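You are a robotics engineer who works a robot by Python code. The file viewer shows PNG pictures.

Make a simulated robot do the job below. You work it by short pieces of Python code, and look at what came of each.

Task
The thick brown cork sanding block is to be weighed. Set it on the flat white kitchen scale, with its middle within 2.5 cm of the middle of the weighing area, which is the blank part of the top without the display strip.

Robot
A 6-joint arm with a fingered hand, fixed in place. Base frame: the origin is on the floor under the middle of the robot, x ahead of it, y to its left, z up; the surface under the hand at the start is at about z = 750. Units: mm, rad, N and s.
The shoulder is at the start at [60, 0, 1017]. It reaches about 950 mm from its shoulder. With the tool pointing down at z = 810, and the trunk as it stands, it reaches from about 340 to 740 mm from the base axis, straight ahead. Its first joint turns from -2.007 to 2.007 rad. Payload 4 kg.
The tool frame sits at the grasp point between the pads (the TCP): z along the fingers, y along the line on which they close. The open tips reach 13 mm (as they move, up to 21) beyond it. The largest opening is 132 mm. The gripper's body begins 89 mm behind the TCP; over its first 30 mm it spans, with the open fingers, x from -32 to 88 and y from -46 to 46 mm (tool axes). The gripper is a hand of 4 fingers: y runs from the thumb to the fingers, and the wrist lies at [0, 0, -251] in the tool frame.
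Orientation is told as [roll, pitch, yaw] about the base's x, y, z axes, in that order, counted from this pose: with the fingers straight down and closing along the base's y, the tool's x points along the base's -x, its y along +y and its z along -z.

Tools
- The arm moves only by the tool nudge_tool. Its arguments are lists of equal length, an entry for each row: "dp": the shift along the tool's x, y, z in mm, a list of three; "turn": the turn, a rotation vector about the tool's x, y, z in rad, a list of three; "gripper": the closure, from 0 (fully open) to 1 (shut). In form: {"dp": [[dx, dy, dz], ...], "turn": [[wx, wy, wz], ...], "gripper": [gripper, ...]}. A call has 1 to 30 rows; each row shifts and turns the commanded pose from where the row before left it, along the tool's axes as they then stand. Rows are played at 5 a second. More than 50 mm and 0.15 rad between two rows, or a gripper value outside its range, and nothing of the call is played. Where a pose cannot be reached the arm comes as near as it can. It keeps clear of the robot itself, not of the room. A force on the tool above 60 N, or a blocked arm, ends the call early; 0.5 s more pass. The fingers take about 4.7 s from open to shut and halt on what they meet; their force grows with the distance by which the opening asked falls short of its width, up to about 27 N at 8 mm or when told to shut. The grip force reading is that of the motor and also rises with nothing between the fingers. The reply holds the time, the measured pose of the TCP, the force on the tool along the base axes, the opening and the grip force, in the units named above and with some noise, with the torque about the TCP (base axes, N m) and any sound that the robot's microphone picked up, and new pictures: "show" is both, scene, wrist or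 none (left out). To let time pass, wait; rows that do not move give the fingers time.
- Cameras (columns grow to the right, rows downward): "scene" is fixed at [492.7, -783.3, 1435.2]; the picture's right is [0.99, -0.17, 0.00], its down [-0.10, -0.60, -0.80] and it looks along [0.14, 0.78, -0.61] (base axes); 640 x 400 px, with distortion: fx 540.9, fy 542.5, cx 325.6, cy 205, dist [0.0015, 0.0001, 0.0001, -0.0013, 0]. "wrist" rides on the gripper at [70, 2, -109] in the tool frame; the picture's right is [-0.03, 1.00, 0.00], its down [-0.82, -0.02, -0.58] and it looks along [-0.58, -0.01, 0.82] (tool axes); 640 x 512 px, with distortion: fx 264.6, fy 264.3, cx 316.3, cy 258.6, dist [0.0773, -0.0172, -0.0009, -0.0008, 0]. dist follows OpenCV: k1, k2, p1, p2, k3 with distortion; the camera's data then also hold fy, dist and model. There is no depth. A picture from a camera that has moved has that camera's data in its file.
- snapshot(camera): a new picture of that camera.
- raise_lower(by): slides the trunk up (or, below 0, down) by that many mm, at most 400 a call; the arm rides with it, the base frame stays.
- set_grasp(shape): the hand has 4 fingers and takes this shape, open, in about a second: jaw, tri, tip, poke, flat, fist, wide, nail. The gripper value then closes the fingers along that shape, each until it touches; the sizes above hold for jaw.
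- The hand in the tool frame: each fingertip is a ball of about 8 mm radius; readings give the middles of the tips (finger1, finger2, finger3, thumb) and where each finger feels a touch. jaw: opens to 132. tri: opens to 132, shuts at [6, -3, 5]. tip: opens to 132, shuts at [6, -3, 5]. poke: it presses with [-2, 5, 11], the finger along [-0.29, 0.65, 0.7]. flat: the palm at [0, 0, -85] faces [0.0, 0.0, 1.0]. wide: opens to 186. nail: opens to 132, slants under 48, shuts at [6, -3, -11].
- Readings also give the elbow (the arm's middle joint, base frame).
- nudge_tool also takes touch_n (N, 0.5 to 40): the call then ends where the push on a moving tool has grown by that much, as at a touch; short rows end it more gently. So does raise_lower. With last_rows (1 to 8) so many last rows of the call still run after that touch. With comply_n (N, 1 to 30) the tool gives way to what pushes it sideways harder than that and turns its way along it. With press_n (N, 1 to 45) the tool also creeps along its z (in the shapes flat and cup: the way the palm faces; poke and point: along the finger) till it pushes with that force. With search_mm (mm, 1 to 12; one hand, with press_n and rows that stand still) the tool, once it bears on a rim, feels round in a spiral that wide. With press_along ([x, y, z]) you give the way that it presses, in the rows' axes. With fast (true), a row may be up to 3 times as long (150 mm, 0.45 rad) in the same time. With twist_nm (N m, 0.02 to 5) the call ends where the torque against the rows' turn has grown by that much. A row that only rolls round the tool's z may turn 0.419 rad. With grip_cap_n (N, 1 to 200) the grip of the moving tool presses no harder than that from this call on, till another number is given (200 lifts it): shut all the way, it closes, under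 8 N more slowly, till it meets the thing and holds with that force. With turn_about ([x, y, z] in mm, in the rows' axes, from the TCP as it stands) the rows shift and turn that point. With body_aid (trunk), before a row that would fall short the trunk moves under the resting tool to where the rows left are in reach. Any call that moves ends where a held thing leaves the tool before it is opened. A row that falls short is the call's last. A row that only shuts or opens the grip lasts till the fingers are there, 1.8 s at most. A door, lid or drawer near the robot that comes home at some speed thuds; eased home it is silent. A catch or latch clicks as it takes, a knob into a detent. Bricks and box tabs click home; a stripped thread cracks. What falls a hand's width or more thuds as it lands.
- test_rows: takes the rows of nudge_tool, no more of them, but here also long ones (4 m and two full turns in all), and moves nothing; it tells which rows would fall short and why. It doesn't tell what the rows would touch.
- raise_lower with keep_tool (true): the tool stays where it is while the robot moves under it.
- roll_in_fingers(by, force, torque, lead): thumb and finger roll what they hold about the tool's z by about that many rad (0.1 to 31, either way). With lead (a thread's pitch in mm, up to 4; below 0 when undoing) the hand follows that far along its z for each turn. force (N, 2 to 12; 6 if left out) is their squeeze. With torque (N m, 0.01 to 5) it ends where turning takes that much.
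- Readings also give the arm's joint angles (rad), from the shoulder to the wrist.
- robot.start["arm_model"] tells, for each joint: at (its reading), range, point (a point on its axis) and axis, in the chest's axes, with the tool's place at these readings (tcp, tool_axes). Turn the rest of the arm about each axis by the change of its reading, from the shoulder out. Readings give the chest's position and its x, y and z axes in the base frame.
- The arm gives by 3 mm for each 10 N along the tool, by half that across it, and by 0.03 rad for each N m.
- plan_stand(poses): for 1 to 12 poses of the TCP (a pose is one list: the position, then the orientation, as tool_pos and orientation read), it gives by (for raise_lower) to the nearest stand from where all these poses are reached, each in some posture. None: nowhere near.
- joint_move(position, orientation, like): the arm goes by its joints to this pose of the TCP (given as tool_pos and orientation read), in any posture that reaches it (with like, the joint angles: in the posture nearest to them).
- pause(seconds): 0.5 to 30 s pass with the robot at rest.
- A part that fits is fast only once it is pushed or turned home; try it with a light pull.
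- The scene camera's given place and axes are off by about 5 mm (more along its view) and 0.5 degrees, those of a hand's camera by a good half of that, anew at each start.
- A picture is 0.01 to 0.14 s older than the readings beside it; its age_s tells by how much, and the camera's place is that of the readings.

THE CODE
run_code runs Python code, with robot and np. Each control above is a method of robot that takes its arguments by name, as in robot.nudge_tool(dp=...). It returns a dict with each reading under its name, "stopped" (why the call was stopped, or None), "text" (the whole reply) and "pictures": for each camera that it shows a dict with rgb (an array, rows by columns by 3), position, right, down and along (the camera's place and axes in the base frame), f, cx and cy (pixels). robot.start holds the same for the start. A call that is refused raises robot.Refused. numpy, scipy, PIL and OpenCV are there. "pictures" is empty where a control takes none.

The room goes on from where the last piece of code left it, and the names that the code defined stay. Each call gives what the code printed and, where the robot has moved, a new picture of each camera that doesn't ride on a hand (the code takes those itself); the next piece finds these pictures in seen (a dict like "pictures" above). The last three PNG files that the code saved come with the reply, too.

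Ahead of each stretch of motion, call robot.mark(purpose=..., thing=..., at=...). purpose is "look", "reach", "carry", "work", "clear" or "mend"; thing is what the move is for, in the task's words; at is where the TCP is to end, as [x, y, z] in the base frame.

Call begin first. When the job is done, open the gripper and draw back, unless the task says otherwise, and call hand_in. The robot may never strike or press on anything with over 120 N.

Request:
begin()

```text
The code runs in /workdir/runs/start0.
time: 0.0
tool_pos: [551.7, -84.9, 1019.5]
orientation: [0.0, 0.002, 0.0]
contact_force: [-0.3, 0.0, -0.1]
ft_torque: [-0.02, -0.01, -0.01]
width: 132.0
finger_force: 0.0
shape: jaw
fingertips: [[17.6, 74.3, 5.0], [-18.3, 74.5, 5.1], [-18.0, -73.8, 4.4], [17.5, -74.5, 4.9]]
joint angles: [0.171, 0.461, 0.0, 1.497, 0.0, 1.183, -1.742]
elbow: [262.0, -35.9, 1349.4]
trunk travel left (down, up): [-724.0, 266.0]
chest position: [0.4, -0.1, 1018.1]
chest axes: [[1.0, -0.0002, 0.0], [0.0002, 1.0, 0.0], [0.0, 0.0, 1.0]]
at 0 s; pictures: scene
```

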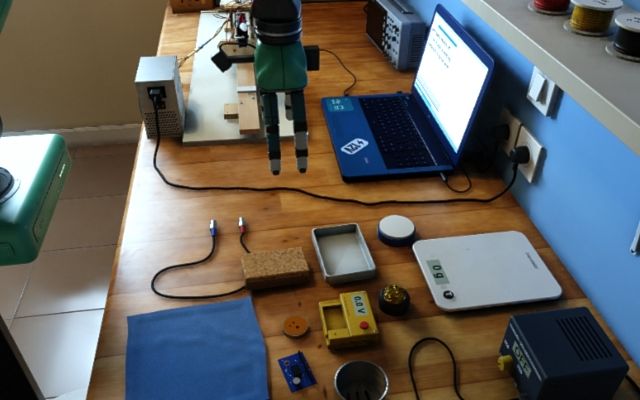

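```python
from PIL import Image
import cv2
print(robot.start.keys())
print(robot.start['arm_model'])
s=robot.snapshot(camera='scene'); w=robot.snapshot(camera='wrist')
S=s['pictures']['scene']; W=w['pictures']['wrist']
for P in (S,W): print({k:v for k,v in P.items() if k!='rgb'})
Image.fromarray(W['rgb']).resize((1280,1024),Image.LANCZOS).save('w0.png')
Image.fromarray(S['rgb']).crop((220,220,340,310)).resize((1200,900),Image.BICUBIC).save('s_block.png')
Image.fromarray(S['rgb']).crop((390,210,590,330)).resize((1200,720),Image.BICUBIC).save('s_scale.png')
```

```text
dict_keys(['stopped', 'text', 'time', 'tool_pos', 'orientation', 'contact_force', 'ft_torque', 'width', 'finger_force', 'shape', 'fingertips', 'joint angles', 'elbow', 'trunk travel left (down, up)', 'chest position', 'chest axes', 'pictures', 'arm_model'])
{'at': [0.17139, 0.45989, 0.0, 1.49784, -0.00017, 1.18386, -1.74201], 'range': [[-1.95477, 1.95477], [-0.31416, 2.70526], [0.0, 0.0], [0.03491, 2.56563], [-2.86234, 2.86234], [-2.00713, 2.00713], [-3.00197, 3.00197]], 'point': [[60.0, 0.0, -100.0], [60.0, 0.0, 0.0], [111.2, -8.9, 104.8], [263.4, -35.2, 332.8], [364.9, -52.8, 331.1], [551.2, -85.1, 254.1], [551.2, -85.1, 184.1]], 'axis': [[0.0, 0.0, -1.0], [0.1706, 0.9853, 0.0], [0.0, 0.0, 0.0], [0.1706, 0.9853, 0.0], [0.9125, -0.158, -0.3773], [0.1706, 0.9853, -0.0001], [0.0, -0.0001, -1.0]], 'slides': [False, False, False, False, False, False, False], 'tcp': [551.2, -85.1, 2.7], 'tool_axes': [[-1.0, 0.0002, 0.0], [0.0002, 1.0, -0.0001], [0.0, -0.0001, -1.0]]}
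{'position': array([ 492.7, -783.3, 1435.2]), 'right': array([ 0.9853, -0.1709,  0.    ]), 'down': array([-0.1035, -0.5968, -0.7957]), 'along': array([ 0.136 ,  0.784 , -0.6057]), 'f': 540.9, 'cx': 325.6, 'cy': 205.0, 'fy': 542.5, 'dist': array([ 0.0015,  0.0001,  0.0001, -0.0013,  0.    ]), 'model': 'radial', 'age_s': 0.127}
{'position': array([ 481.9,  -82.6, 1129.1]), 'right': array([2.620e-02, 9.997e-01, 6.000e-04]), 'down': array([ 0.8163, -0.0218,  0.5771]), 'along': array([ 0.5769, -0.0146, -0.8167]), 'f': 264.6, 'cx': 316.3, 'cy': 258.6, 'fy': 264.3, 'dist': array([ 0.0773, -0.0172, -0.0009, -0.0008,  0.    ]), 'model': 'radial', 'age_s': 0.104}
at 0 s; pictures: w0.png, s_block.png, s_scale.png
```

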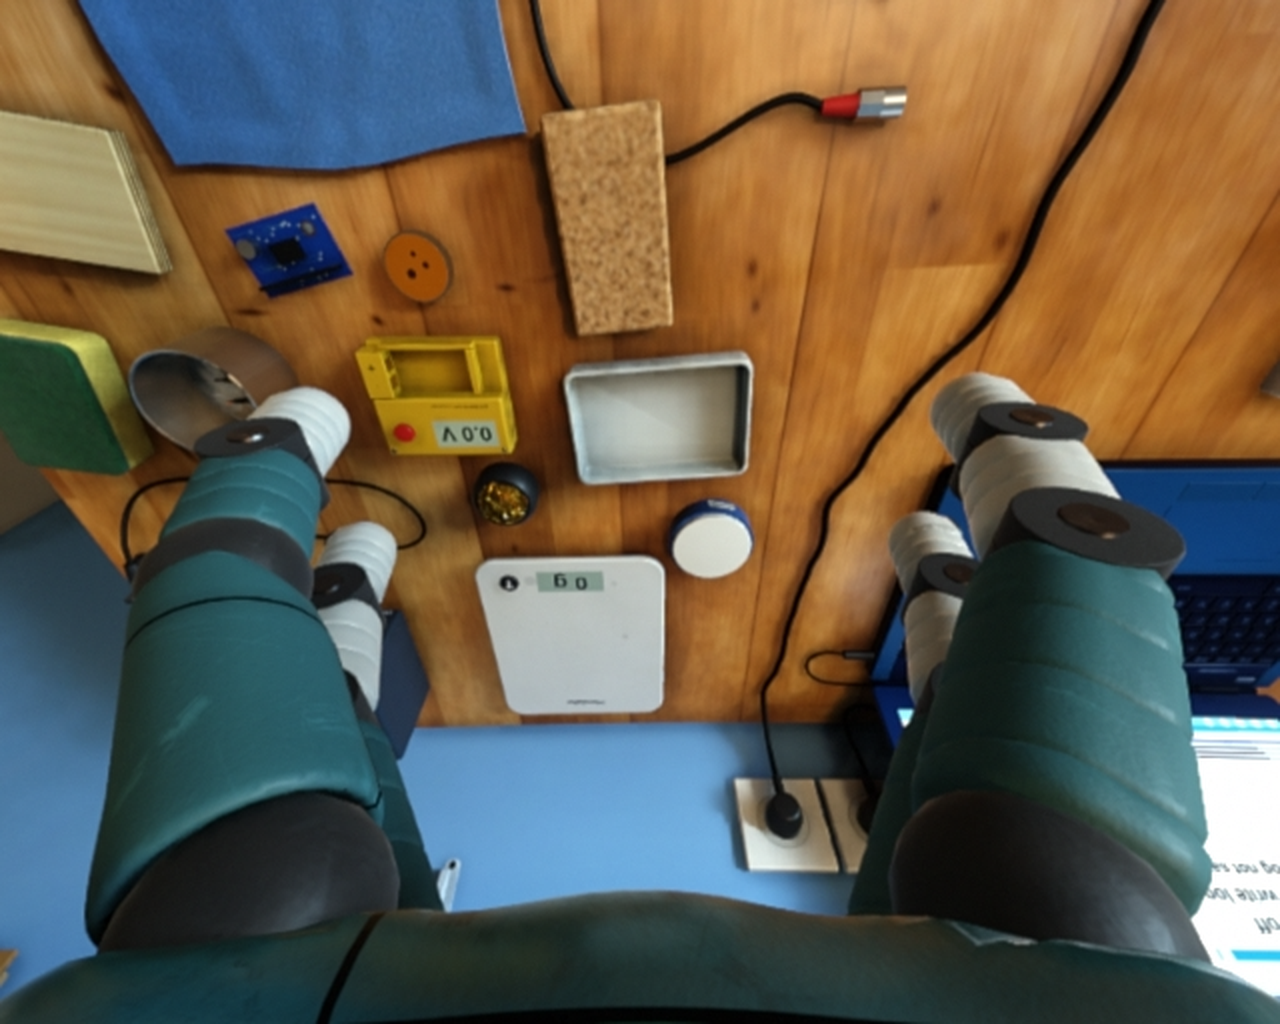

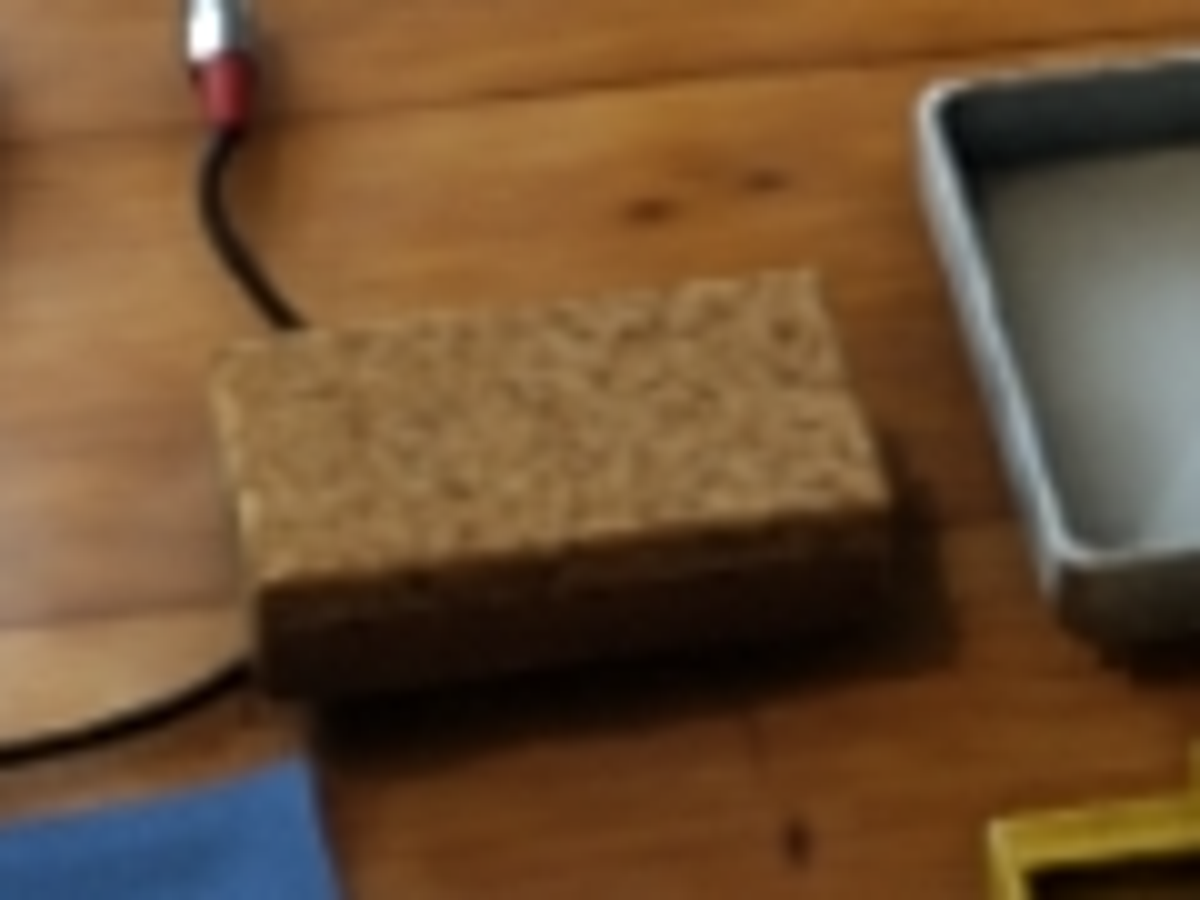

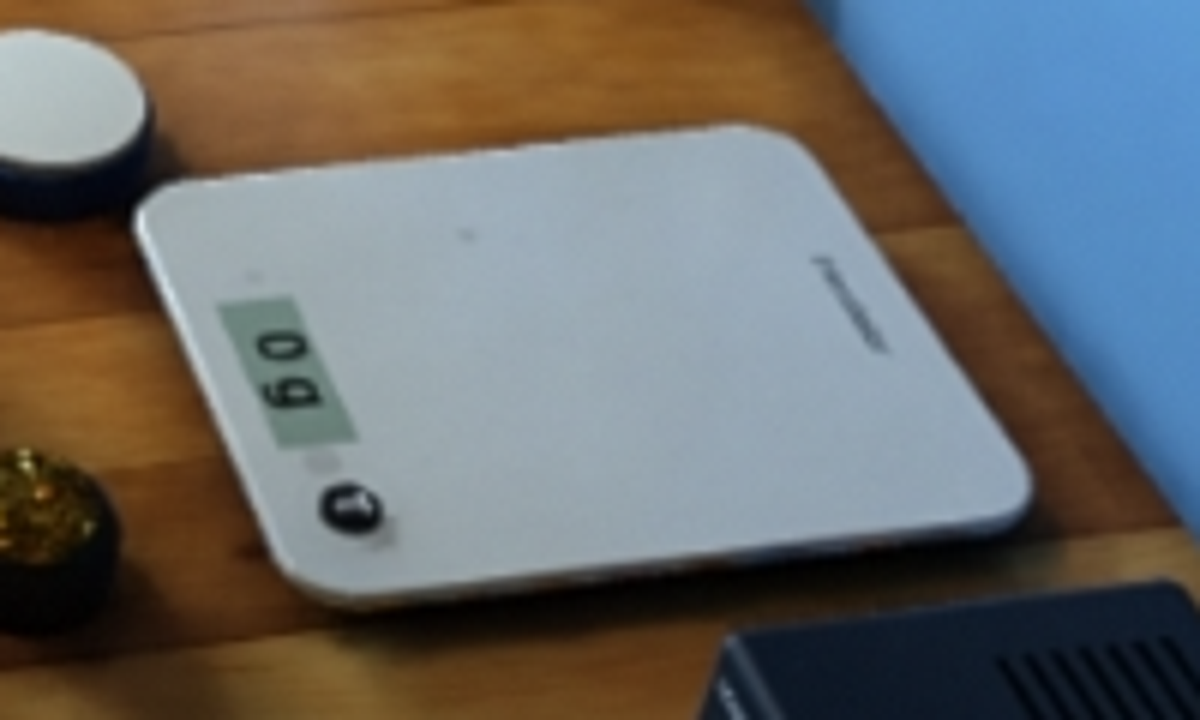

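```python
def ray(P,uv):
    K=np.array([[P['f'],0,P['cx']],[0,P['fy'],P['cy']],[0,0,1]])
    p=cv2.undistortPoints(np.array([[uv]],float),K,np.array(P['dist']))[0,0]
    d=p[0]*P['right']+p[1]*P['down']+P['along']
    return np.array(P['position']),d/np.linalg.norm(d)
def onz(P,uv,z):
    o,d=ray(P,uv); return o+d*(z-o[2])/d[2]
def tri(*obs):
    A=np.zeros((3,3));b=np.zeros(3);R=[ray(P,uv) for P,uv in obs]
    for o,d in R:
        M=np.eye(3)-np.outer(d,d);A+=M;b+=M@o
    x=np.linalg.solve(A,b)
    return x.round(1),[round(float(np.linalg.norm(np.cross(x-o,d))),1) for o,d in R]
def proj(P,X):
    X=np.atleast_2d(X)-P['position']
    c=np.stack([X@P['right'],X@P['down'],X@P['along']],1)
    K=np.array([[P['f'],0,P['cx']],[0,P['fy'],P['cy']],[0,0,1]])
    return cv2.projectPoints(c,np.zeros(3),np.zeros(3),K,np.array(P['dist']))[0][:,0]
sb=lambda x,y:(220+x/10-.5,220+y/10-.5)
ss=lambda x,y:(390+x/6-.5,210+y/6-.5)
ww=lambda x,y:(x/2-.5,y/2-.5)
for a,b in [((212,348),(660,99)),((815,268),(673,323)),((890,500),(579,335)),((258,588),(541,114))]:
    print('block',tri((S,sb(*a)),(W,ww(*b))))
print('knot',tri((S,sb(650,210)),(W,ww(752,268))),tri((S,sb(765,182)),(W,ww(755,303))),tri((S,sb(796,840)),(W,ww(506,287))))
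print('button',tri((S,ss(351,508)),(W,ww(509,583))))
print('spot',tri((S,ss(467,236)),(W,ww(625,636))))
print('logo',tri((S,ss(850,305)),(W,ww(586,702))))
for a,b in [((217,303),(603,571)),((294,297),(604,591)),((359,440),(538,592)),((279,449),(536,572))]:
    print('disp',tri((S,ss(*a)),(W,ww(*b))))
Image.fromarray(W['rgb']).crop((240,20,390,190)).resize((1050,1190),Image.BICUBIC).save('w_block.png')
Image.fromarray(W['rgb']).crop((225,265,350,370)).resize((1250,1050),Image.BICUBIC).save('w_scale.png')
Image.fromarray(S['rgb']).resize((1600,1000),Image.BICUBIC).save('s0.png')
```

```text
block (array([468.3, -69.2, 795.3]), [2.0, 2.0])
block (array([573.9, -60.6, 790.2]), [0.6, 0.6])
block (array([ 579.4, -119.4,  788.5]), [1.2, 1.2])
block (array([ 472.8, -127.6,  793.5]), [1.8, 1.8])
knot (array([549.2, -10.5, 764.9]), [1.1, 1.1]) (array([570.7,  -6.1, 764.5]), [0.2, 0.2]) (array([ 556.6, -166.6,  759.4]), [1.8, 1.8])
button (array([ 800.2, -202.1,  774.1]), [0.4, 0.4])
spot (array([ 873.9, -100.9,  773.3]), [0.2, 0.2])
logo (array([ 976.7, -147. ,  771.5]), [0.4, 0.4])
disp (array([ 789. , -117.4,  774.4]), [0.1, 0.1])
disp (array([ 813. , -118. ,  773.9]), [0.2, 0.2])
disp (array([ 811.5, -177.8,  774.4]), [0.5, 0.5])
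disp (array([ 788.3, -176.6,  773.7]), [0.5, 0.5])
at 0 s; pictures: w_block.png, w_scale.png, s0.png
```

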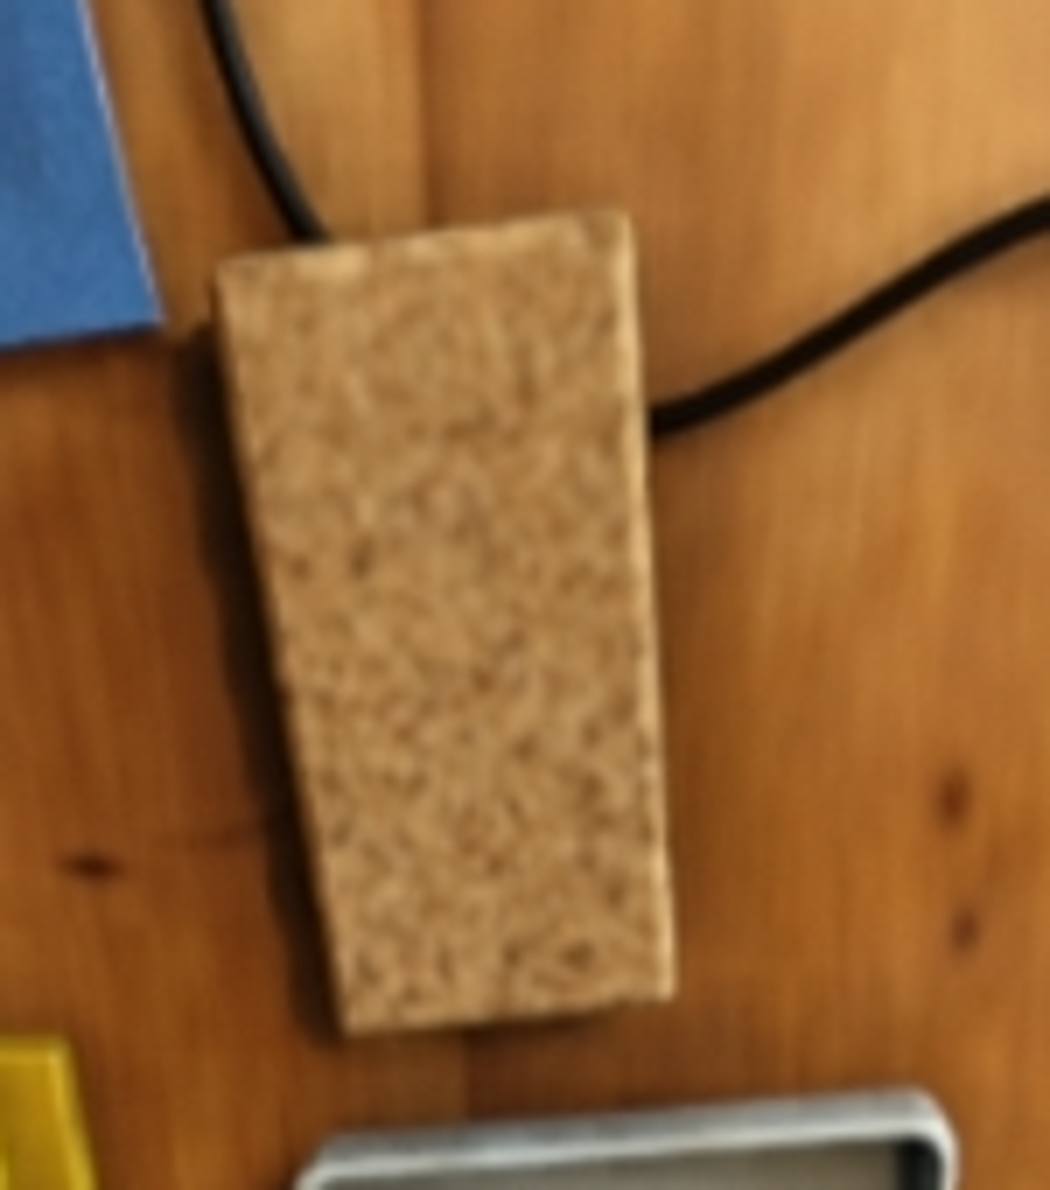

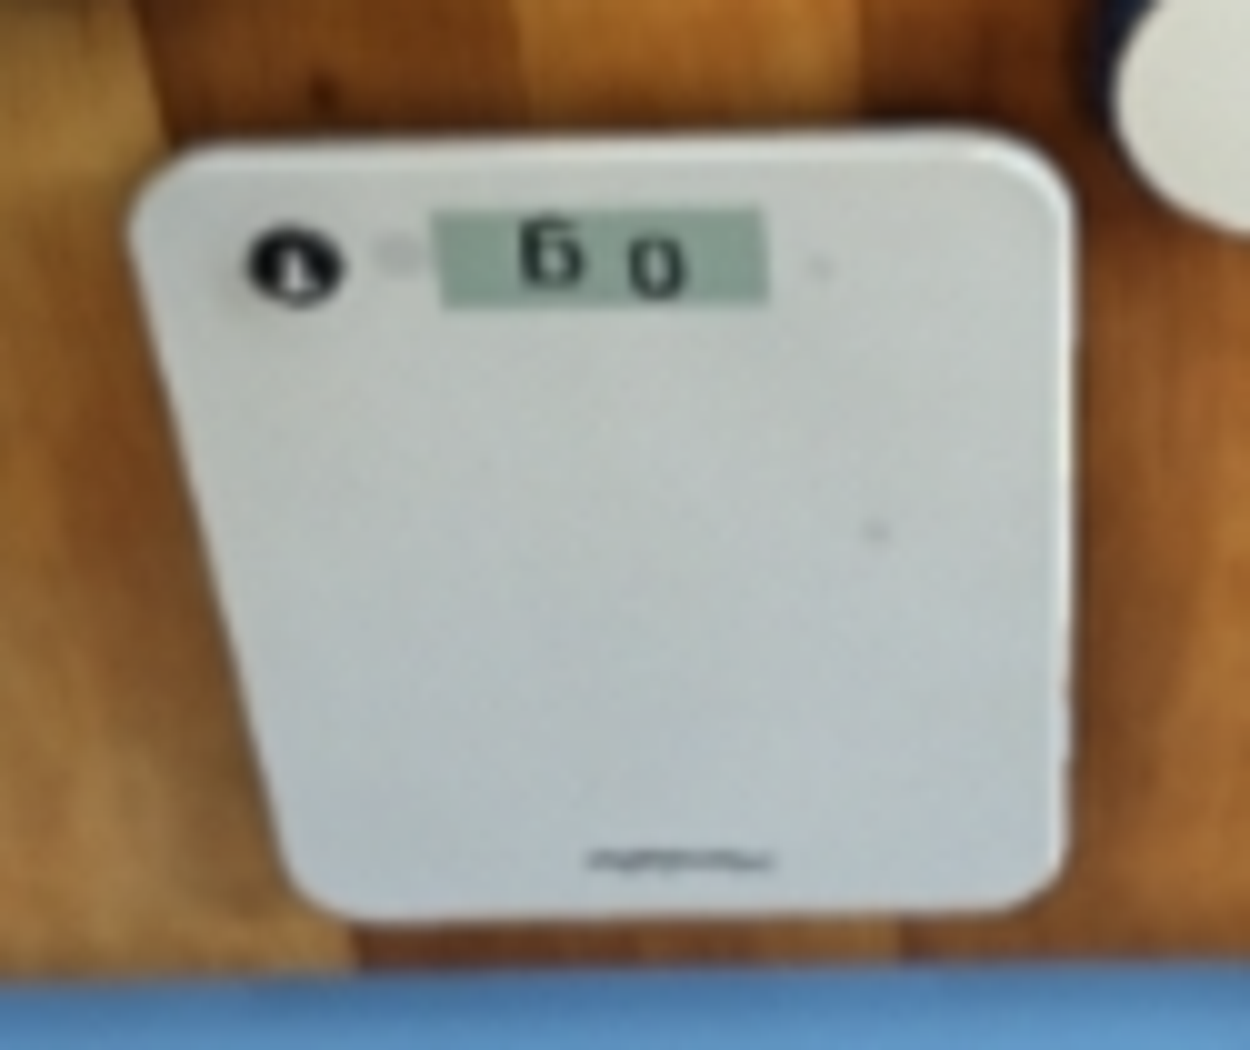

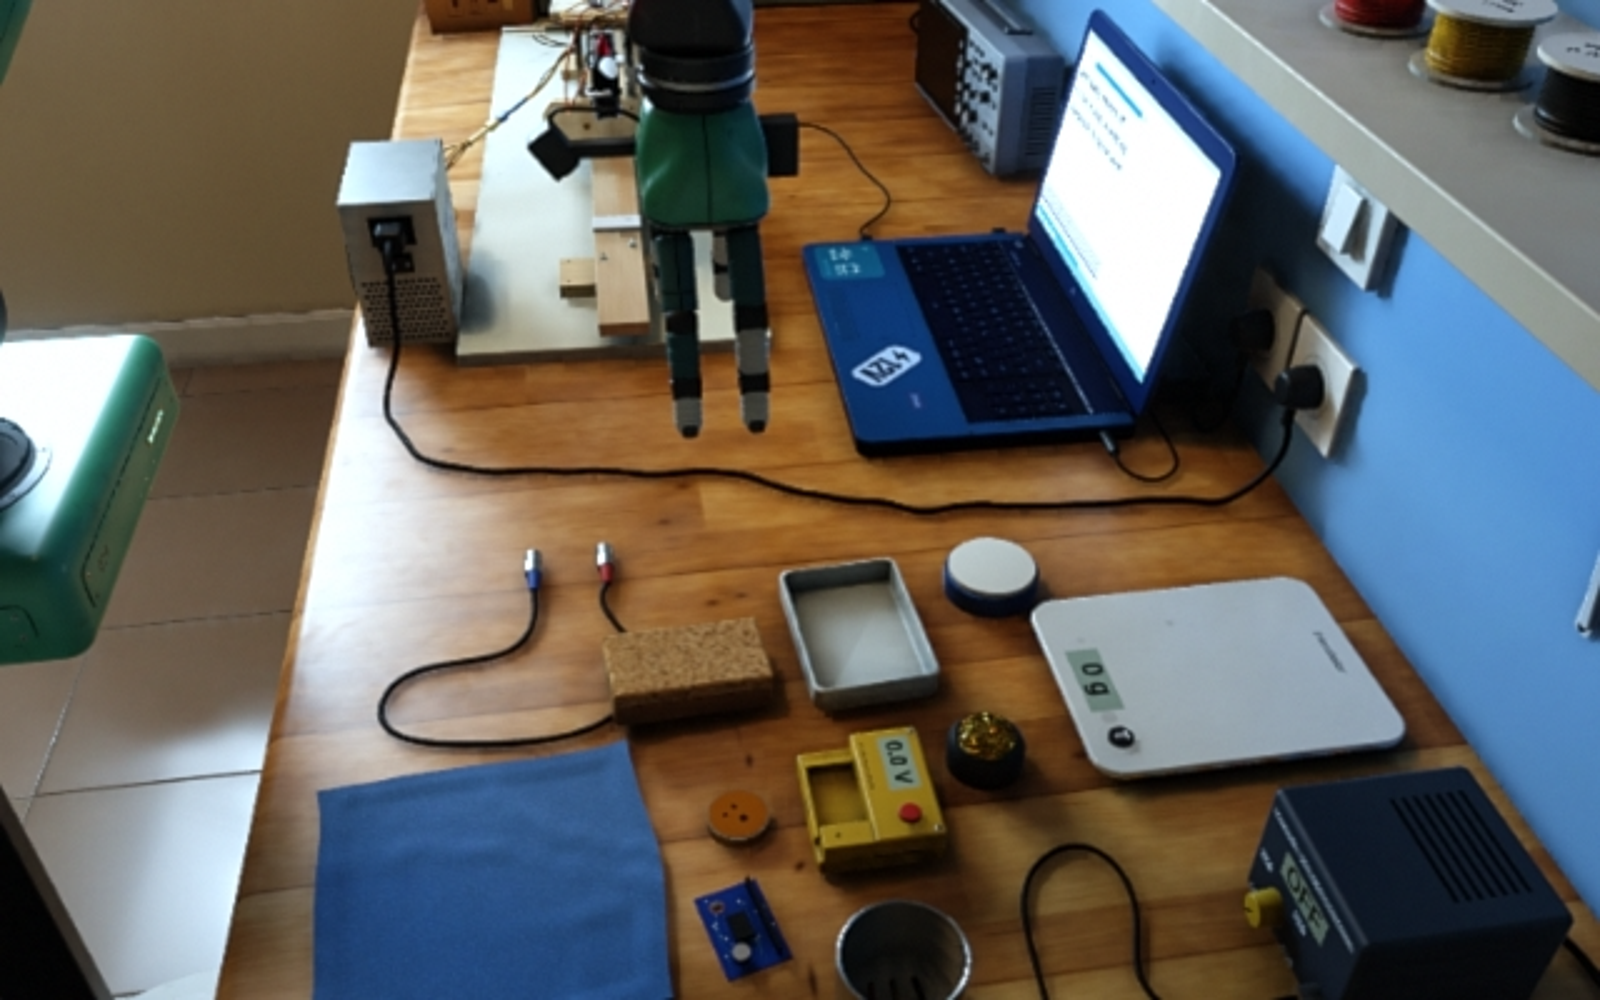

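```python
from scipy.spatial.transform import Rotation as Rot
from scipy.optimize import least_squares
np.set_printoptions(suppress=True,precision=3,linewidth=150)
AM=robot.start['arm_model']
R0=np.diag([-1.,1,-1])
def Rof(o): return Rot.from_euler('xyz',o).as_matrix()@R0
def oof(R): return Rot.from_matrix(R@R0.T).as_euler('xyz')
def fk(q,ch=np.array(robot.start['chest position'])):
    p=np.array(AM['tcp'],float);R=np.array(AM['tool_axes'],float).T
    for i in range(6,-1,-1):
        a=np.array(AM['axis'][i],float)
        if not a.any(): continue
        Q=Rot.from_rotvec(a/np.linalg.norm(a)*(q[i]-AM['at'][i])).as_matrix();c=np.array(AM['point'][i])
        p=c+Q@(p-c);R=Q@R
    return p+ch,R
def ik(p,R,q0):
    idx=[0,1,3,4,5,6]
    def f(x):
        q=np.zeros(7);q[idx]=x;a,B=fk(q)
        return np.r_[a-p,300*Rot.from_matrix(B@R.T).as_rotvec()]
    r=least_squares(f,np.array(q0,float)[idx]);q=np.zeros(7);q[idx]=r.x
    return q,np.linalg.norm(r.fun)
wsf=lambda x,y:(225+x/10-.5,265+y/10-.5)
for z in (765,774):
    print(z,'W',[onz(W,wsf(*u),z)[:2].round() for u in [(600,150),(680,918),(205,550),(1072,550),(605,308)]])
    print(z,'S',[onz(S,ss(*u),z)[:2].round() for u in [(205,385),(912,300),(680,565),(470,150),(326,368)]])
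for th in (46,48,50):
    t=np.radians(th)
    print(th,ik(np.array([518,-94,775]),Rof([0,-t,.08]),[.4,.9,0,2.4,0,-.9,-1.7]))
    for x in (895,905,915):
        print('  ',x,ik(np.array([x,-147,792]),Rof([0,-t,-.03]),[.2,1.4,0,.7,0,.5,-1.7]), robot.plan_stand(poses=[[518,-94,775,0,-t,.08],[x,-147,792,0,-t,-.03],[x-5,-147,840,0,-t,-.03]])['text'])
# fingertips on the pictures
p=np.array(robot.start['tool_pos']);R=Rof(robot.start['orientation'])
T=p+np.array(robot.start['fingertips'])@R.T
im=cv2.resize(S['rgb'][90:190,240:340],None,fx=10,fy=10,interpolation=cv2.INTER_CUBIC)
for u,X in zip(proj(S,T),T): cv2.circle(im,(int((u[0]+.5-240)*10),int((u[1]+.5-90)*10)),int(80*541/((X-S['position'])@S['along'])),(255,0,0),2)
Image.fromarray(im).save('tips_s.png')
im=cv2.resize(W['rgb'],None,fx=2,fy=2,interpolation=cv2.INTER_CUBIC)
rs=np.random.randn(600,3);rs/=np.linalg.norm(rs,axis=1)[:,None]
for X in T:
    h=cv2.convexHull(((proj(W,X+8*rs)+.5)*2).astype(np.int32));cv2.polylines(im,[h],True,(255,0,0),1)
Image.fromarray(im).save('tips_w.png')
```

```text
765 W [array([ 783., -147.]), array([1007., -150.]), array([ 884., -235.]), array([889., -62.]), array([ 821., -150.])]
765 S [array([ 779., -141.]), array([1000., -142.]), array([ 886., -230.]), array([895., -54.]), array([ 816., -140.])]
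774 W [array([ 776., -145.]), array([ 994., -148.]), array([ 874., -231.]), array([879., -63.]), array([ 813., -148.])]
774 S [array([ 775., -149.]), array([ 994., -151.]), array([ 881., -238.]), array([890., -63.]), array([ 812., -149.])]
46 (array([ 0.372,  0.836,  0.   ,  2.484, -0.392, -0.966, -1.665]), np.float64(2.2196363251560337e-13))
   895 (array([ 0.213,  1.325,  0.   ,  0.742,  0.445,  0.309, -2.126]), np.float64(1.6229142644380173e-13)) by: None
   905 (array([ 0.21 ,  1.378,  0.   ,  0.616,  0.36 ,  0.374, -2.033]), np.float64(3.543922821329477e-13)) by: None
   915 (array([ 0.207,  1.46 ,  0.   ,  0.427,  0.28 ,  0.476, -1.944]), np.float64(3.7236129571367117e-13)) by: None
48 (array([ 0.381,  0.859,  0.   ,  2.496, -0.396, -1.032, -1.681]), np.float64(2.684612930867213e-13))
   895 (array([ 0.215,  1.311,  0.   ,  0.799,  0.601,  0.244, -2.282]), np.float64(4.004277547326502e-12)) by: None
   905 (array([ 0.211,  1.357,  0.   ,  0.689,  0.476,  0.297, -2.151]), np.float64(1.9066952844516016e-13)) by: None
   915 (array([ 0.208,  1.418,  0.   ,  0.545,  0.371,  0.372, -2.039]), np.float64(2.8847378817031624e-13)) by: None
50 (array([ 0.39 ,  0.883,  0.   ,  2.507, -0.401, -1.098, -1.696]), np.float64(2.586736844620656e-13))
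   895 (array([ 0.216,  1.3  ,  0.   ,  0.849,  0.84 ,  0.192, -2.523]), np.float64(4.923397908092798e-13)) by: -100.0
   905 (array([ 0.213,  1.342,  0.   ,  0.749,  0.649,  0.233, -2.325]), np.float64(1.8217290689028617e-13)) by: None
   915 (array([ 0.21 ,  1.393,  0.   ,  0.626,  0.498,  0.291, -2.167]), np.float64(1.8368493957230532e-13)) by: None
at 0 s; pictures: scene, tips_s.png, tips_w.png
```

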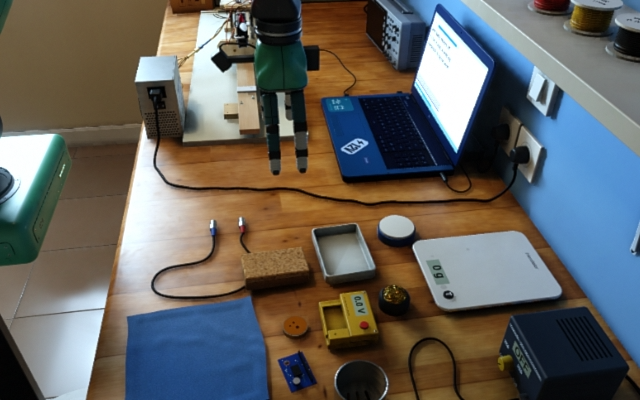

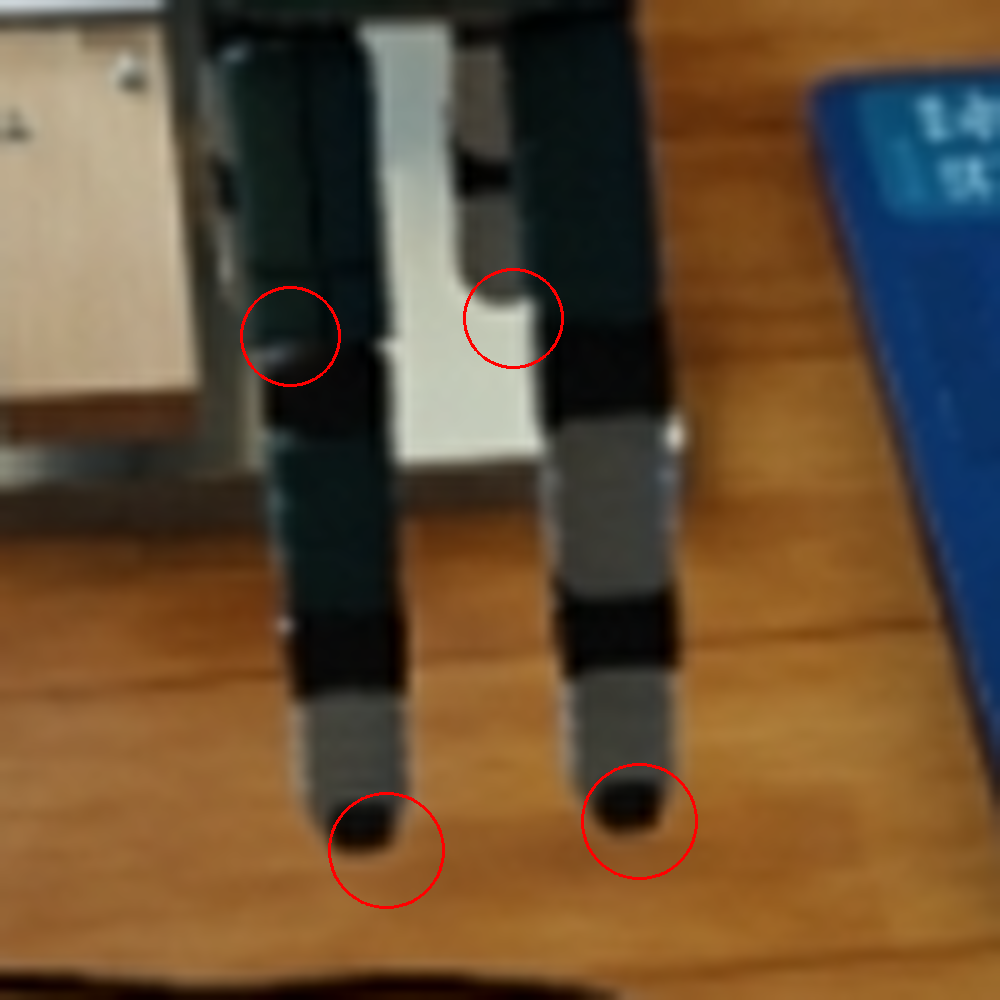

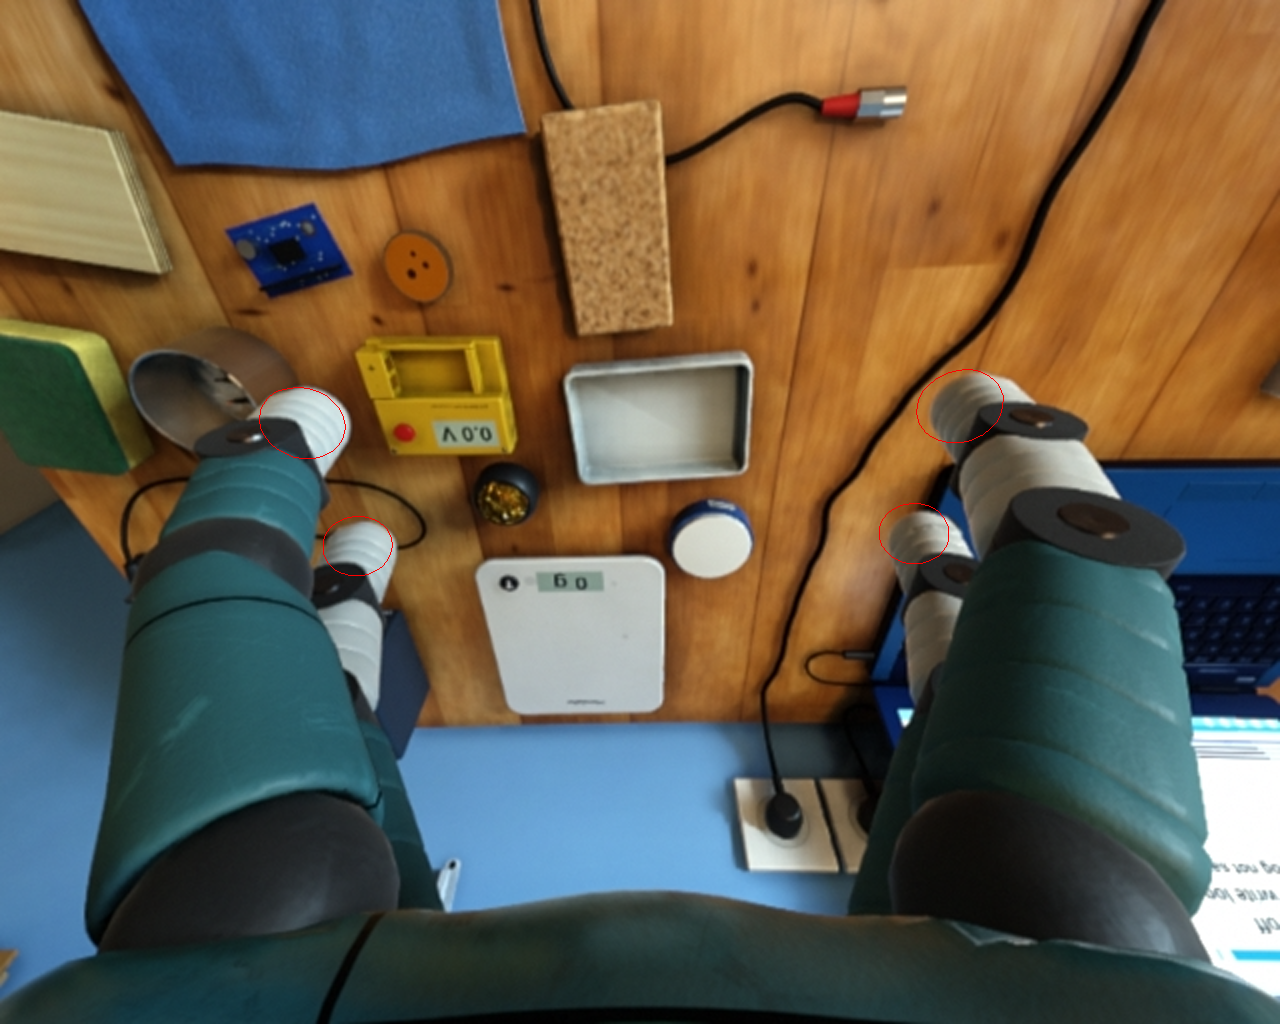

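```python
def cor(P):
    P=dict(P);P['cx']-=2;P['cy']-=5;return P
Sc=cor(S)
B=[]
for a,b in [((212,348),(660,99)),((815,268),(673,323)),((890,500),(579,335)),((258,588),(541,114))]:
    t=tri((Sc,sb(*a)),(W,ww(*b)));B.append(t[0]);print('block',t)
print(np.mean(B,0))
print('knot',tri((Sc,sb(650,210)),(W,ww(752,268))),tri((Sc,sb(765,182)),(W,ww(755,303))),tri((Sc,sb(796,840)),(W,ww(506,287))))
print('button',tri((Sc,ss(351,508)),(W,ww(509,583))),'spot',tri((Sc,ss(467,236)),(W,ww(625,636))),'logo',tri((Sc,ss(850,305)),(W,ww(586,702))))
def rows(p,R,poses):
    dp=[];tn=[]
    for a,A in poses:
        dp.append((R.T@(np.array(a)-p)).tolist());tn.append(Rot.from_matrix(R.T@A).as_rotvec().tolist());p,R=np.array(a,float),A
    return dp,tn
for th in (44,46,48,50,52):
    t=np.radians(th)
    print(th,'grasp',robot.plan_stand(poses=[[518,-94,775,0,-t,.08]])['text'],[ (x,robot.plan_stand(poses=[[x,-149,790,0,-t,-.1]])['text']) for x in (885,895,905,915)])
p=np.array(robot.start['tool_pos']);R=Rof(robot.start['orientation'])
for th in (46,48,50):
    t=np.radians(th)
    dp,tn=rows(p,R,[([520,-94,840],Rof([0,-t,.08])),([518,-94,775],Rof([0,-t,.08])),([530,-94,860],Rof([0,-t,.08])),([900,-149,860],Rof([0,-t,-.1])),([912,-149,788],Rof([0,-t,-.1]))])
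    print(th,robot.test_rows(dp=dp,turn=tn,gripper=[0]*len(dp))['text'])
```

```text
block (array([469.3, -68.7, 782.6]), [0.6, 0.6])
block (array([577.4, -59.7, 777. ]), [0.7, 0.7])
block (array([ 582.6, -120.6,  777.4]), [1.3, 1.3])
block (array([ 473.8, -129. ,  782.9]), [0.5, 0.5])
[525.775 -94.5   779.975]
knot (array([552.5,  -7.3, 749. ]), [0.9, 0.9]) (array([574.6,  -2.7, 748.5]), [0.3, 0.3]) (array([ 559.1, -168.9,  749.2]), [1.5, 1.5])
button (array([ 805.1, -205. ,  766.1]), [2.2, 2.2]) spot (array([ 880.5, -102.2,  763.9]), [2.4, 2.4]) logo (array([ 983.2, -149.1,  763.4]), [3.3, 3.3])
44 grasp by: 0.0 [(885, 'by: None'), (895, 'by: None'), (905, 'by: None'), (915, 'by: None')]
46 grasp by: 0.0 [(885, 'by: None'), (895, 'by: None'), (905, 'by: None'), (915, 'by: None')]
48 grasp by: 0.0 [(885, 'by: 0.0'), (895, 'by: None'), (905, 'by: None'), (915, 'by: None')]
50 grasp by: 0.0 [(885, 'by: 0.0'), (895, 'by: -100.0'), (905, 'by: None'), (915, 'by: None')]
52 grasp by: 0.0 [(885, 'by: 0.0'), (895, 'by: 0.0'), (905, 'by: None'), (915, 'by: None')]
46 would fall short: row 1, 2, 3, 4 (row 1: joint 6 at its end (1 is at the shoulder); short by 69.0 mm and 0.297 rad; another posture of the arm reaches the last pose; with body_aid the robot looks for a place from which the rows are in reach)
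fingertips at the last pose, as now bent (base frame): [[911.0, -75.0, 773.0], [935.0, -77.0, 799.0], [921.0, -224.0, 799.0], [896.0, -222.0, 773.0]]
48 would fall short: row 1, 2, 3, 4 (row 1: joint 6 at its end (1 is at the shoulder); short by 72.0 mm and 0.332 rad; another posture of the arm reaches the last pose; with body_aid the robot looks for a place from which the rows are in reach)
fingertips at the last pose, as now bent (base frame): [[911.0, -75.0, 772.0], [935.0, -77.0, 799.0], [920.0, -224.0, 799.0], [896.0, -222.0, 772.0]]
50 would fall short: row 1, 2, 3, 4 (row 1: joint 6 at its end (1 is at the shoulder); short by 76.0 mm and 0.367 rad; another posture of the arm reaches the last pose; with body_aid the robot looks for a place from which the rows are in reach)
fingertips at the last pose, as now bent (base frame): [[912.0, -75.0, 772.0], [935.0, -77.0, 800.0], [920.0, -224.0, 800.0], [897.0, -222.0, 772.0]]
at 0 s; pictures: scene
```

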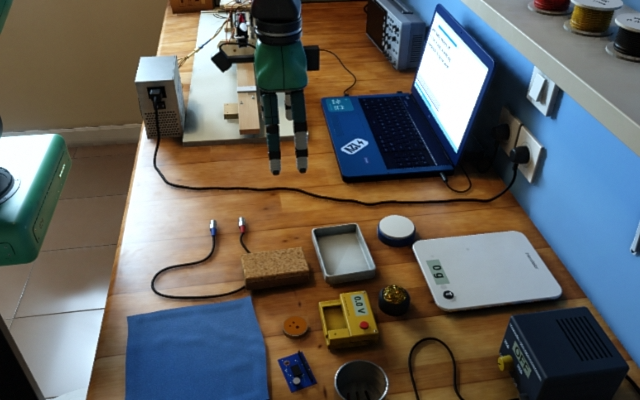

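```python
def ease(n):
    t=np.arange(1,n+1)/n; return t*t*(3-2*t)
yawB=0.08
Rg=Rof([0,-np.radians(48),yawB])
G=np.array([522,-95,767.]);pg=G-Rg@[18,0,5];ppre=pg+[0,0,60]
q0=np.array(robot.start['joint angles']);p0=np.array(robot.start['tool_pos']);Rs=Rof(robot.start['orientation'])
q0,_=ik(p0,Rs,q0)
q1,e=ik(ppre,Rg,[.4,.8,0,2.4,-.4,-.9,-1.7]);print(pg,q1,e)
path=[fk(q0+(q1-q0)*s) for s in ease(16)]
for a,A in path: print(a.round(),oof(A))
dp,tn=rows(p0,Rs,path);print(np.linalg.norm(dp,axis=1).max(),np.linalg.norm(tn,axis=1).max())
print(robot.test_rows(dp=dp,turn=tn,gripper=[.27]*len(dp))['text'])
az=np.arctan2(-150,860)
more=[(pg,Rg),(pg+[0,0,70],Rg)]
for s_ in np.linspace(0,1,9)[1:]:
    P_=(pg+[0,0,70])*(1-s_)+np.array([918,-150,850])*s_
    more.append((P_,Rof([0,-np.radians(48+3*s_),yawB+(az-yawB)*min(1,s_/.75)])))
more.append((np.array([920,-150,793]),Rof([0,-np.radians(51),az])))
d2,t2=rows(p0,Rs,path+more)
print(robot.test_rows(dp=d2,turn=t2,gripper=[.27]*len(d2))['text'])
q=q1
for a,A in more:
    q,e=ik(a,A,q);print(a.round(),q,round(e,2))
```

```text
[530.302 -94.334 783.722] [ 0.367  0.63   0.     2.489 -0.457 -0.817 -1.557] 8.579778726254287e-13
[ 553.  -87. 1015.] [-0.006 -0.007 -0.002]
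[ 557.  -95. 1004.] [-0.023 -0.031 -0.007]
[ 563. -105.  986.] [-0.049 -0.069 -0.012]
[ 568. -118.  965.] [-0.078 -0.118 -0.012]
[ 573. -131.  942.] [-0.109 -0.177 -0.006]
[ 577. -142.  918.] [-0.137 -0.244  0.01 ]
[ 578. -150.  896.] [-0.159 -0.316  0.032]
[ 577. -153.  877.] [-0.172 -0.391  0.06 ]
[ 573. -151.  861.] [-0.174 -0.468  0.087]
[ 567. -145.  849.] [-0.164 -0.546  0.109]
[ 560. -135.  842.] [-0.143 -0.621  0.122]
[ 551. -124.  839.] [-0.111 -0.69   0.124]
[ 543. -112.  839.] [-0.074 -0.75   0.115]
[ 537. -103.  841.] [-0.038 -0.797  0.1  ]
[532. -97. 843.] [-0.011 -0.827  0.086]
[530. -94. 844.] [ 0.    -0.838  0.08 ]
27.045008199911774 0.08242482714268441
every row is in reach
fingertips at the last pose, as now bent (base frame): [[516.0, -22.0, 827.0], [540.0, -20.0, 854.0], [552.0, -167.0, 854.0], [528.0, -169.0, 827.0]]
every row is in reach
fingertips at the last pose, as now bent (base frame): [[925.0, -76.0, 777.0], [947.0, -80.0, 805.0], [922.0, -226.0, 805.0], [900.0, -222.0, 777.0]]
[530. -94. 784.] [ 0.367  0.828  0.     2.465 -0.399 -0.976 -1.65 ] 0.0
[530. -94. 854.] [ 0.367  0.597  0.     2.489 -0.471 -0.788 -1.537] 0.0
[ 579. -101.  853.] [ 0.317  0.634  0.     2.34  -0.42  -0.689 -1.48 ] 0.0
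[ 627. -108.  853.] [ 0.277  0.683  0.     2.182 -0.374 -0.588 -1.438] 0.0
[ 676. -115.  852.] [ 0.245  0.741  0.     2.014 -0.327 -0.482 -1.409] 0.0
[ 724. -122.  852.] [ 0.219  0.809  0.     1.831 -0.276 -0.371 -1.397] 0.0
[ 773. -129.  851.] [ 0.197  0.888  0.     1.629 -0.206 -0.25  -1.413] 0.0
[ 821. -136.  851.] [ 0.178  0.984  0.     1.396 -0.038 -0.115 -1.537] 0.0
[ 870. -143.  850.] [ 0.175  1.104  0.     1.111  0.051  0.043 -1.624] 0.0
[ 918. -150.  850.] [ 0.173  1.285  0.     0.69   0.001  0.276 -1.572] 0.0
[ 920 -150  793] [ 0.173  1.4    0.     0.619 -0.     0.232 -1.571] 0.0
at 0 s; pictures: scene
```

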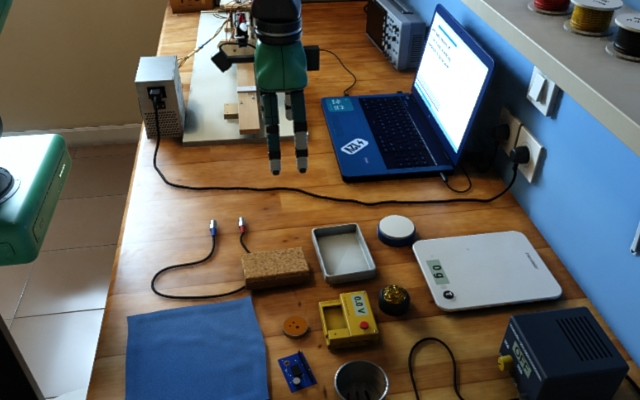

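```python
def ikpos(p,q):
    q=np.array(q,float)
    def f(x):
        q[[0,1,3]]=x;return fk(q)[0]-p
    r=least_squares(f,q[[0,1,3]].copy());q[[0,1,3]]=r.x;return q
path=[]
for s_ in ease(15):
    q=ikpos(p0+(ppre-p0)*s_,q0+(q1-q0)*s_);path.append(fk(q));print(path[-1][0].round(),oof(path[-1][1]),q)
dp,tn=rows(p0,Rs,path);print(np.linalg.norm(dp,axis=1).max(),np.linalg.norm(tn,axis=1).max())
print(robot.test_rows(dp=dp,turn=tn,gripper=[.27]*len(dp))['text'])
print('wall',onz(Sc,(560,262),749),onz(W,(300,362),749))
for uv in [(640,155),(560,86),(470,6)]:
    o,d=ray(Sc,uv);print([ (o+d*(x-o[0])/d[0]).round() for x in (800,850,900,950)])
```

```text
[ 551.  -85. 1017.] [-0.007 -0.01   0.002] [ 0.168  0.455  0.     1.518 -0.006  1.158 -1.739]
[ 551.  -85. 1011.] [-0.028 -0.042  0.01 ] [ 0.162  0.436  0.     1.574 -0.023  1.086 -1.732]
[ 549.  -86. 1001.] [-0.057 -0.092  0.025] [ 0.153  0.409  0.     1.657 -0.048  0.975 -1.722]
[548. -87. 989.] [-0.091 -0.157  0.049] [ 0.145  0.38   0.     1.76  -0.08   0.832 -1.709]
[546. -87. 974.] [-0.126 -0.23   0.081] [ 0.14   0.355  0.     1.874 -0.119  0.664 -1.694]
[544. -88. 958.] [-0.157 -0.31   0.118] [ 0.142  0.338  0.     1.991 -0.161  0.479 -1.676]
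[542. -89. 940.] [-0.181 -0.391  0.155] [ 0.153  0.335  0.     2.103 -0.206  0.283 -1.658]
[540. -90. 923.] [-0.192 -0.473  0.186] [ 0.175  0.349  0.     2.205 -0.251  0.083 -1.64 ]
[538. -91. 906.] [-0.188 -0.552  0.204] [ 0.205  0.379  0.     2.291 -0.296 -0.113 -1.622]
[536. -92. 889.] [-0.169 -0.627  0.204] [ 0.241  0.424  0.     2.361 -0.338 -0.299 -1.605]
[534. -93. 875.] [-0.135 -0.695  0.188] [ 0.279  0.477  0.     2.413 -0.377 -0.466 -1.589]
[533. -93. 862.] [-0.092 -0.754  0.157] [ 0.314  0.533  0.     2.449 -0.409 -0.609 -1.576]
[531. -94. 852.] [-0.048 -0.799  0.122] [ 0.342  0.582  0.     2.472 -0.435 -0.72  -1.566]
[531. -94. 846.] [-0.013 -0.828  0.092] [ 0.361  0.617  0.     2.485 -0.451 -0.792 -1.559]
[530. -94. 844.] [ 0.    -0.838  0.08 ] [ 0.367  0.63   0.     2.489 -0.457 -0.817 -1.557]
17.706382079297814 0.08970507061030641
every row is in reach
fingertips at the last pose, as now bent (base frame): [[516.0, -22.0, 827.0], [540.0, -20.0, 854.0], [552.0, -167.0, 854.0], [528.0, -169.0, 827.0]]
wall [1039.732 -152.     749.   ] [1052.93  -136.312  749.   ]
[array([ 800., -471., 1206.]), array([ 850., -420., 1168.]), array([ 900., -370., 1131.]), array([ 950., -319., 1093.])]
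[array([ 800., -348., 1207.]), array([ 850., -277., 1169.]), array([ 900., -206., 1132.]), array([ 950., -135., 1095.])]
[array([ 800., -119., 1211.]), array([ 850.,  -11., 1175.]), array([ 900.,   97., 1138.]), array([ 950.,  205., 1102.])]
at 0 s; pictures: scene
```

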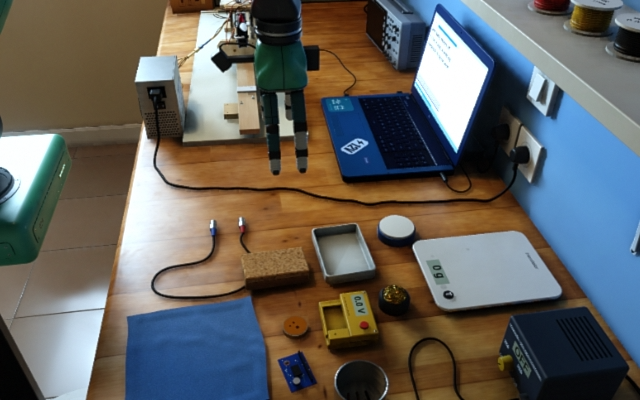

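```python
robot.mark(purpose='reach',thing='cork sanding block',at=pg.round().tolist())
r=robot.nudge_tool(dp=dp,turn=tn,gripper=np.minimum(.27,np.linspace(.03,.45,len(dp))).tolist(),show='both')
cmd=path[-1]
print(r['text'])
W1=r['pictures']['wrist'];S1=r['pictures']['scene']
im=cv2.resize(W1['rgb'],None,fx=2,fy=2,interpolation=cv2.INTER_CUBIC)
for u in proj(W1,np.array(B)): cv2.circle(im,tuple(((u+.5)*2).astype(int).tolist()),4,(255,0,0),1)
Image.fromarray(im).save('w1.png')
Image.fromarray(S1['rgb']).resize((1600,1000),Image.BICUBIC).save('s1.png')
```

```text
time: 3.5
tool_pos: [530.3, -95.9, 844.6]
orientation: [-0.003, -0.843, 0.083]
contact_force: [0.1, 0.1, -0.3]
ft_torque: [-0.01, 0.01, -0.01]
width: 95.6
finger_force: 0.0
shape: jaw
fingertips: [[18.4, 56.0, 5.2], [-18.0, 55.8, 5.7], [-16.8, -55.8, 5.1], [17.5, -55.9, 4.6]]
joint angles: [0.368, 0.628, 0.0, 2.491, -0.456, -0.82, -1.56]
elbow: [304.4, -92.3, 1311.5]
joints allow a turn about the tool's z of: [4.538, -1.396]
trunk travel left (down, up): [-724.0, 266.0]
chest position: [0.5, -0.2, 1018.1]
chest axes: [[1.0, 0.0, -0.0001], [0.0, 1.0, 0.0002], [0.0001, -0.0002, 1.0]]
at 3 s; pictures: scene, w1.png, s1.png
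```

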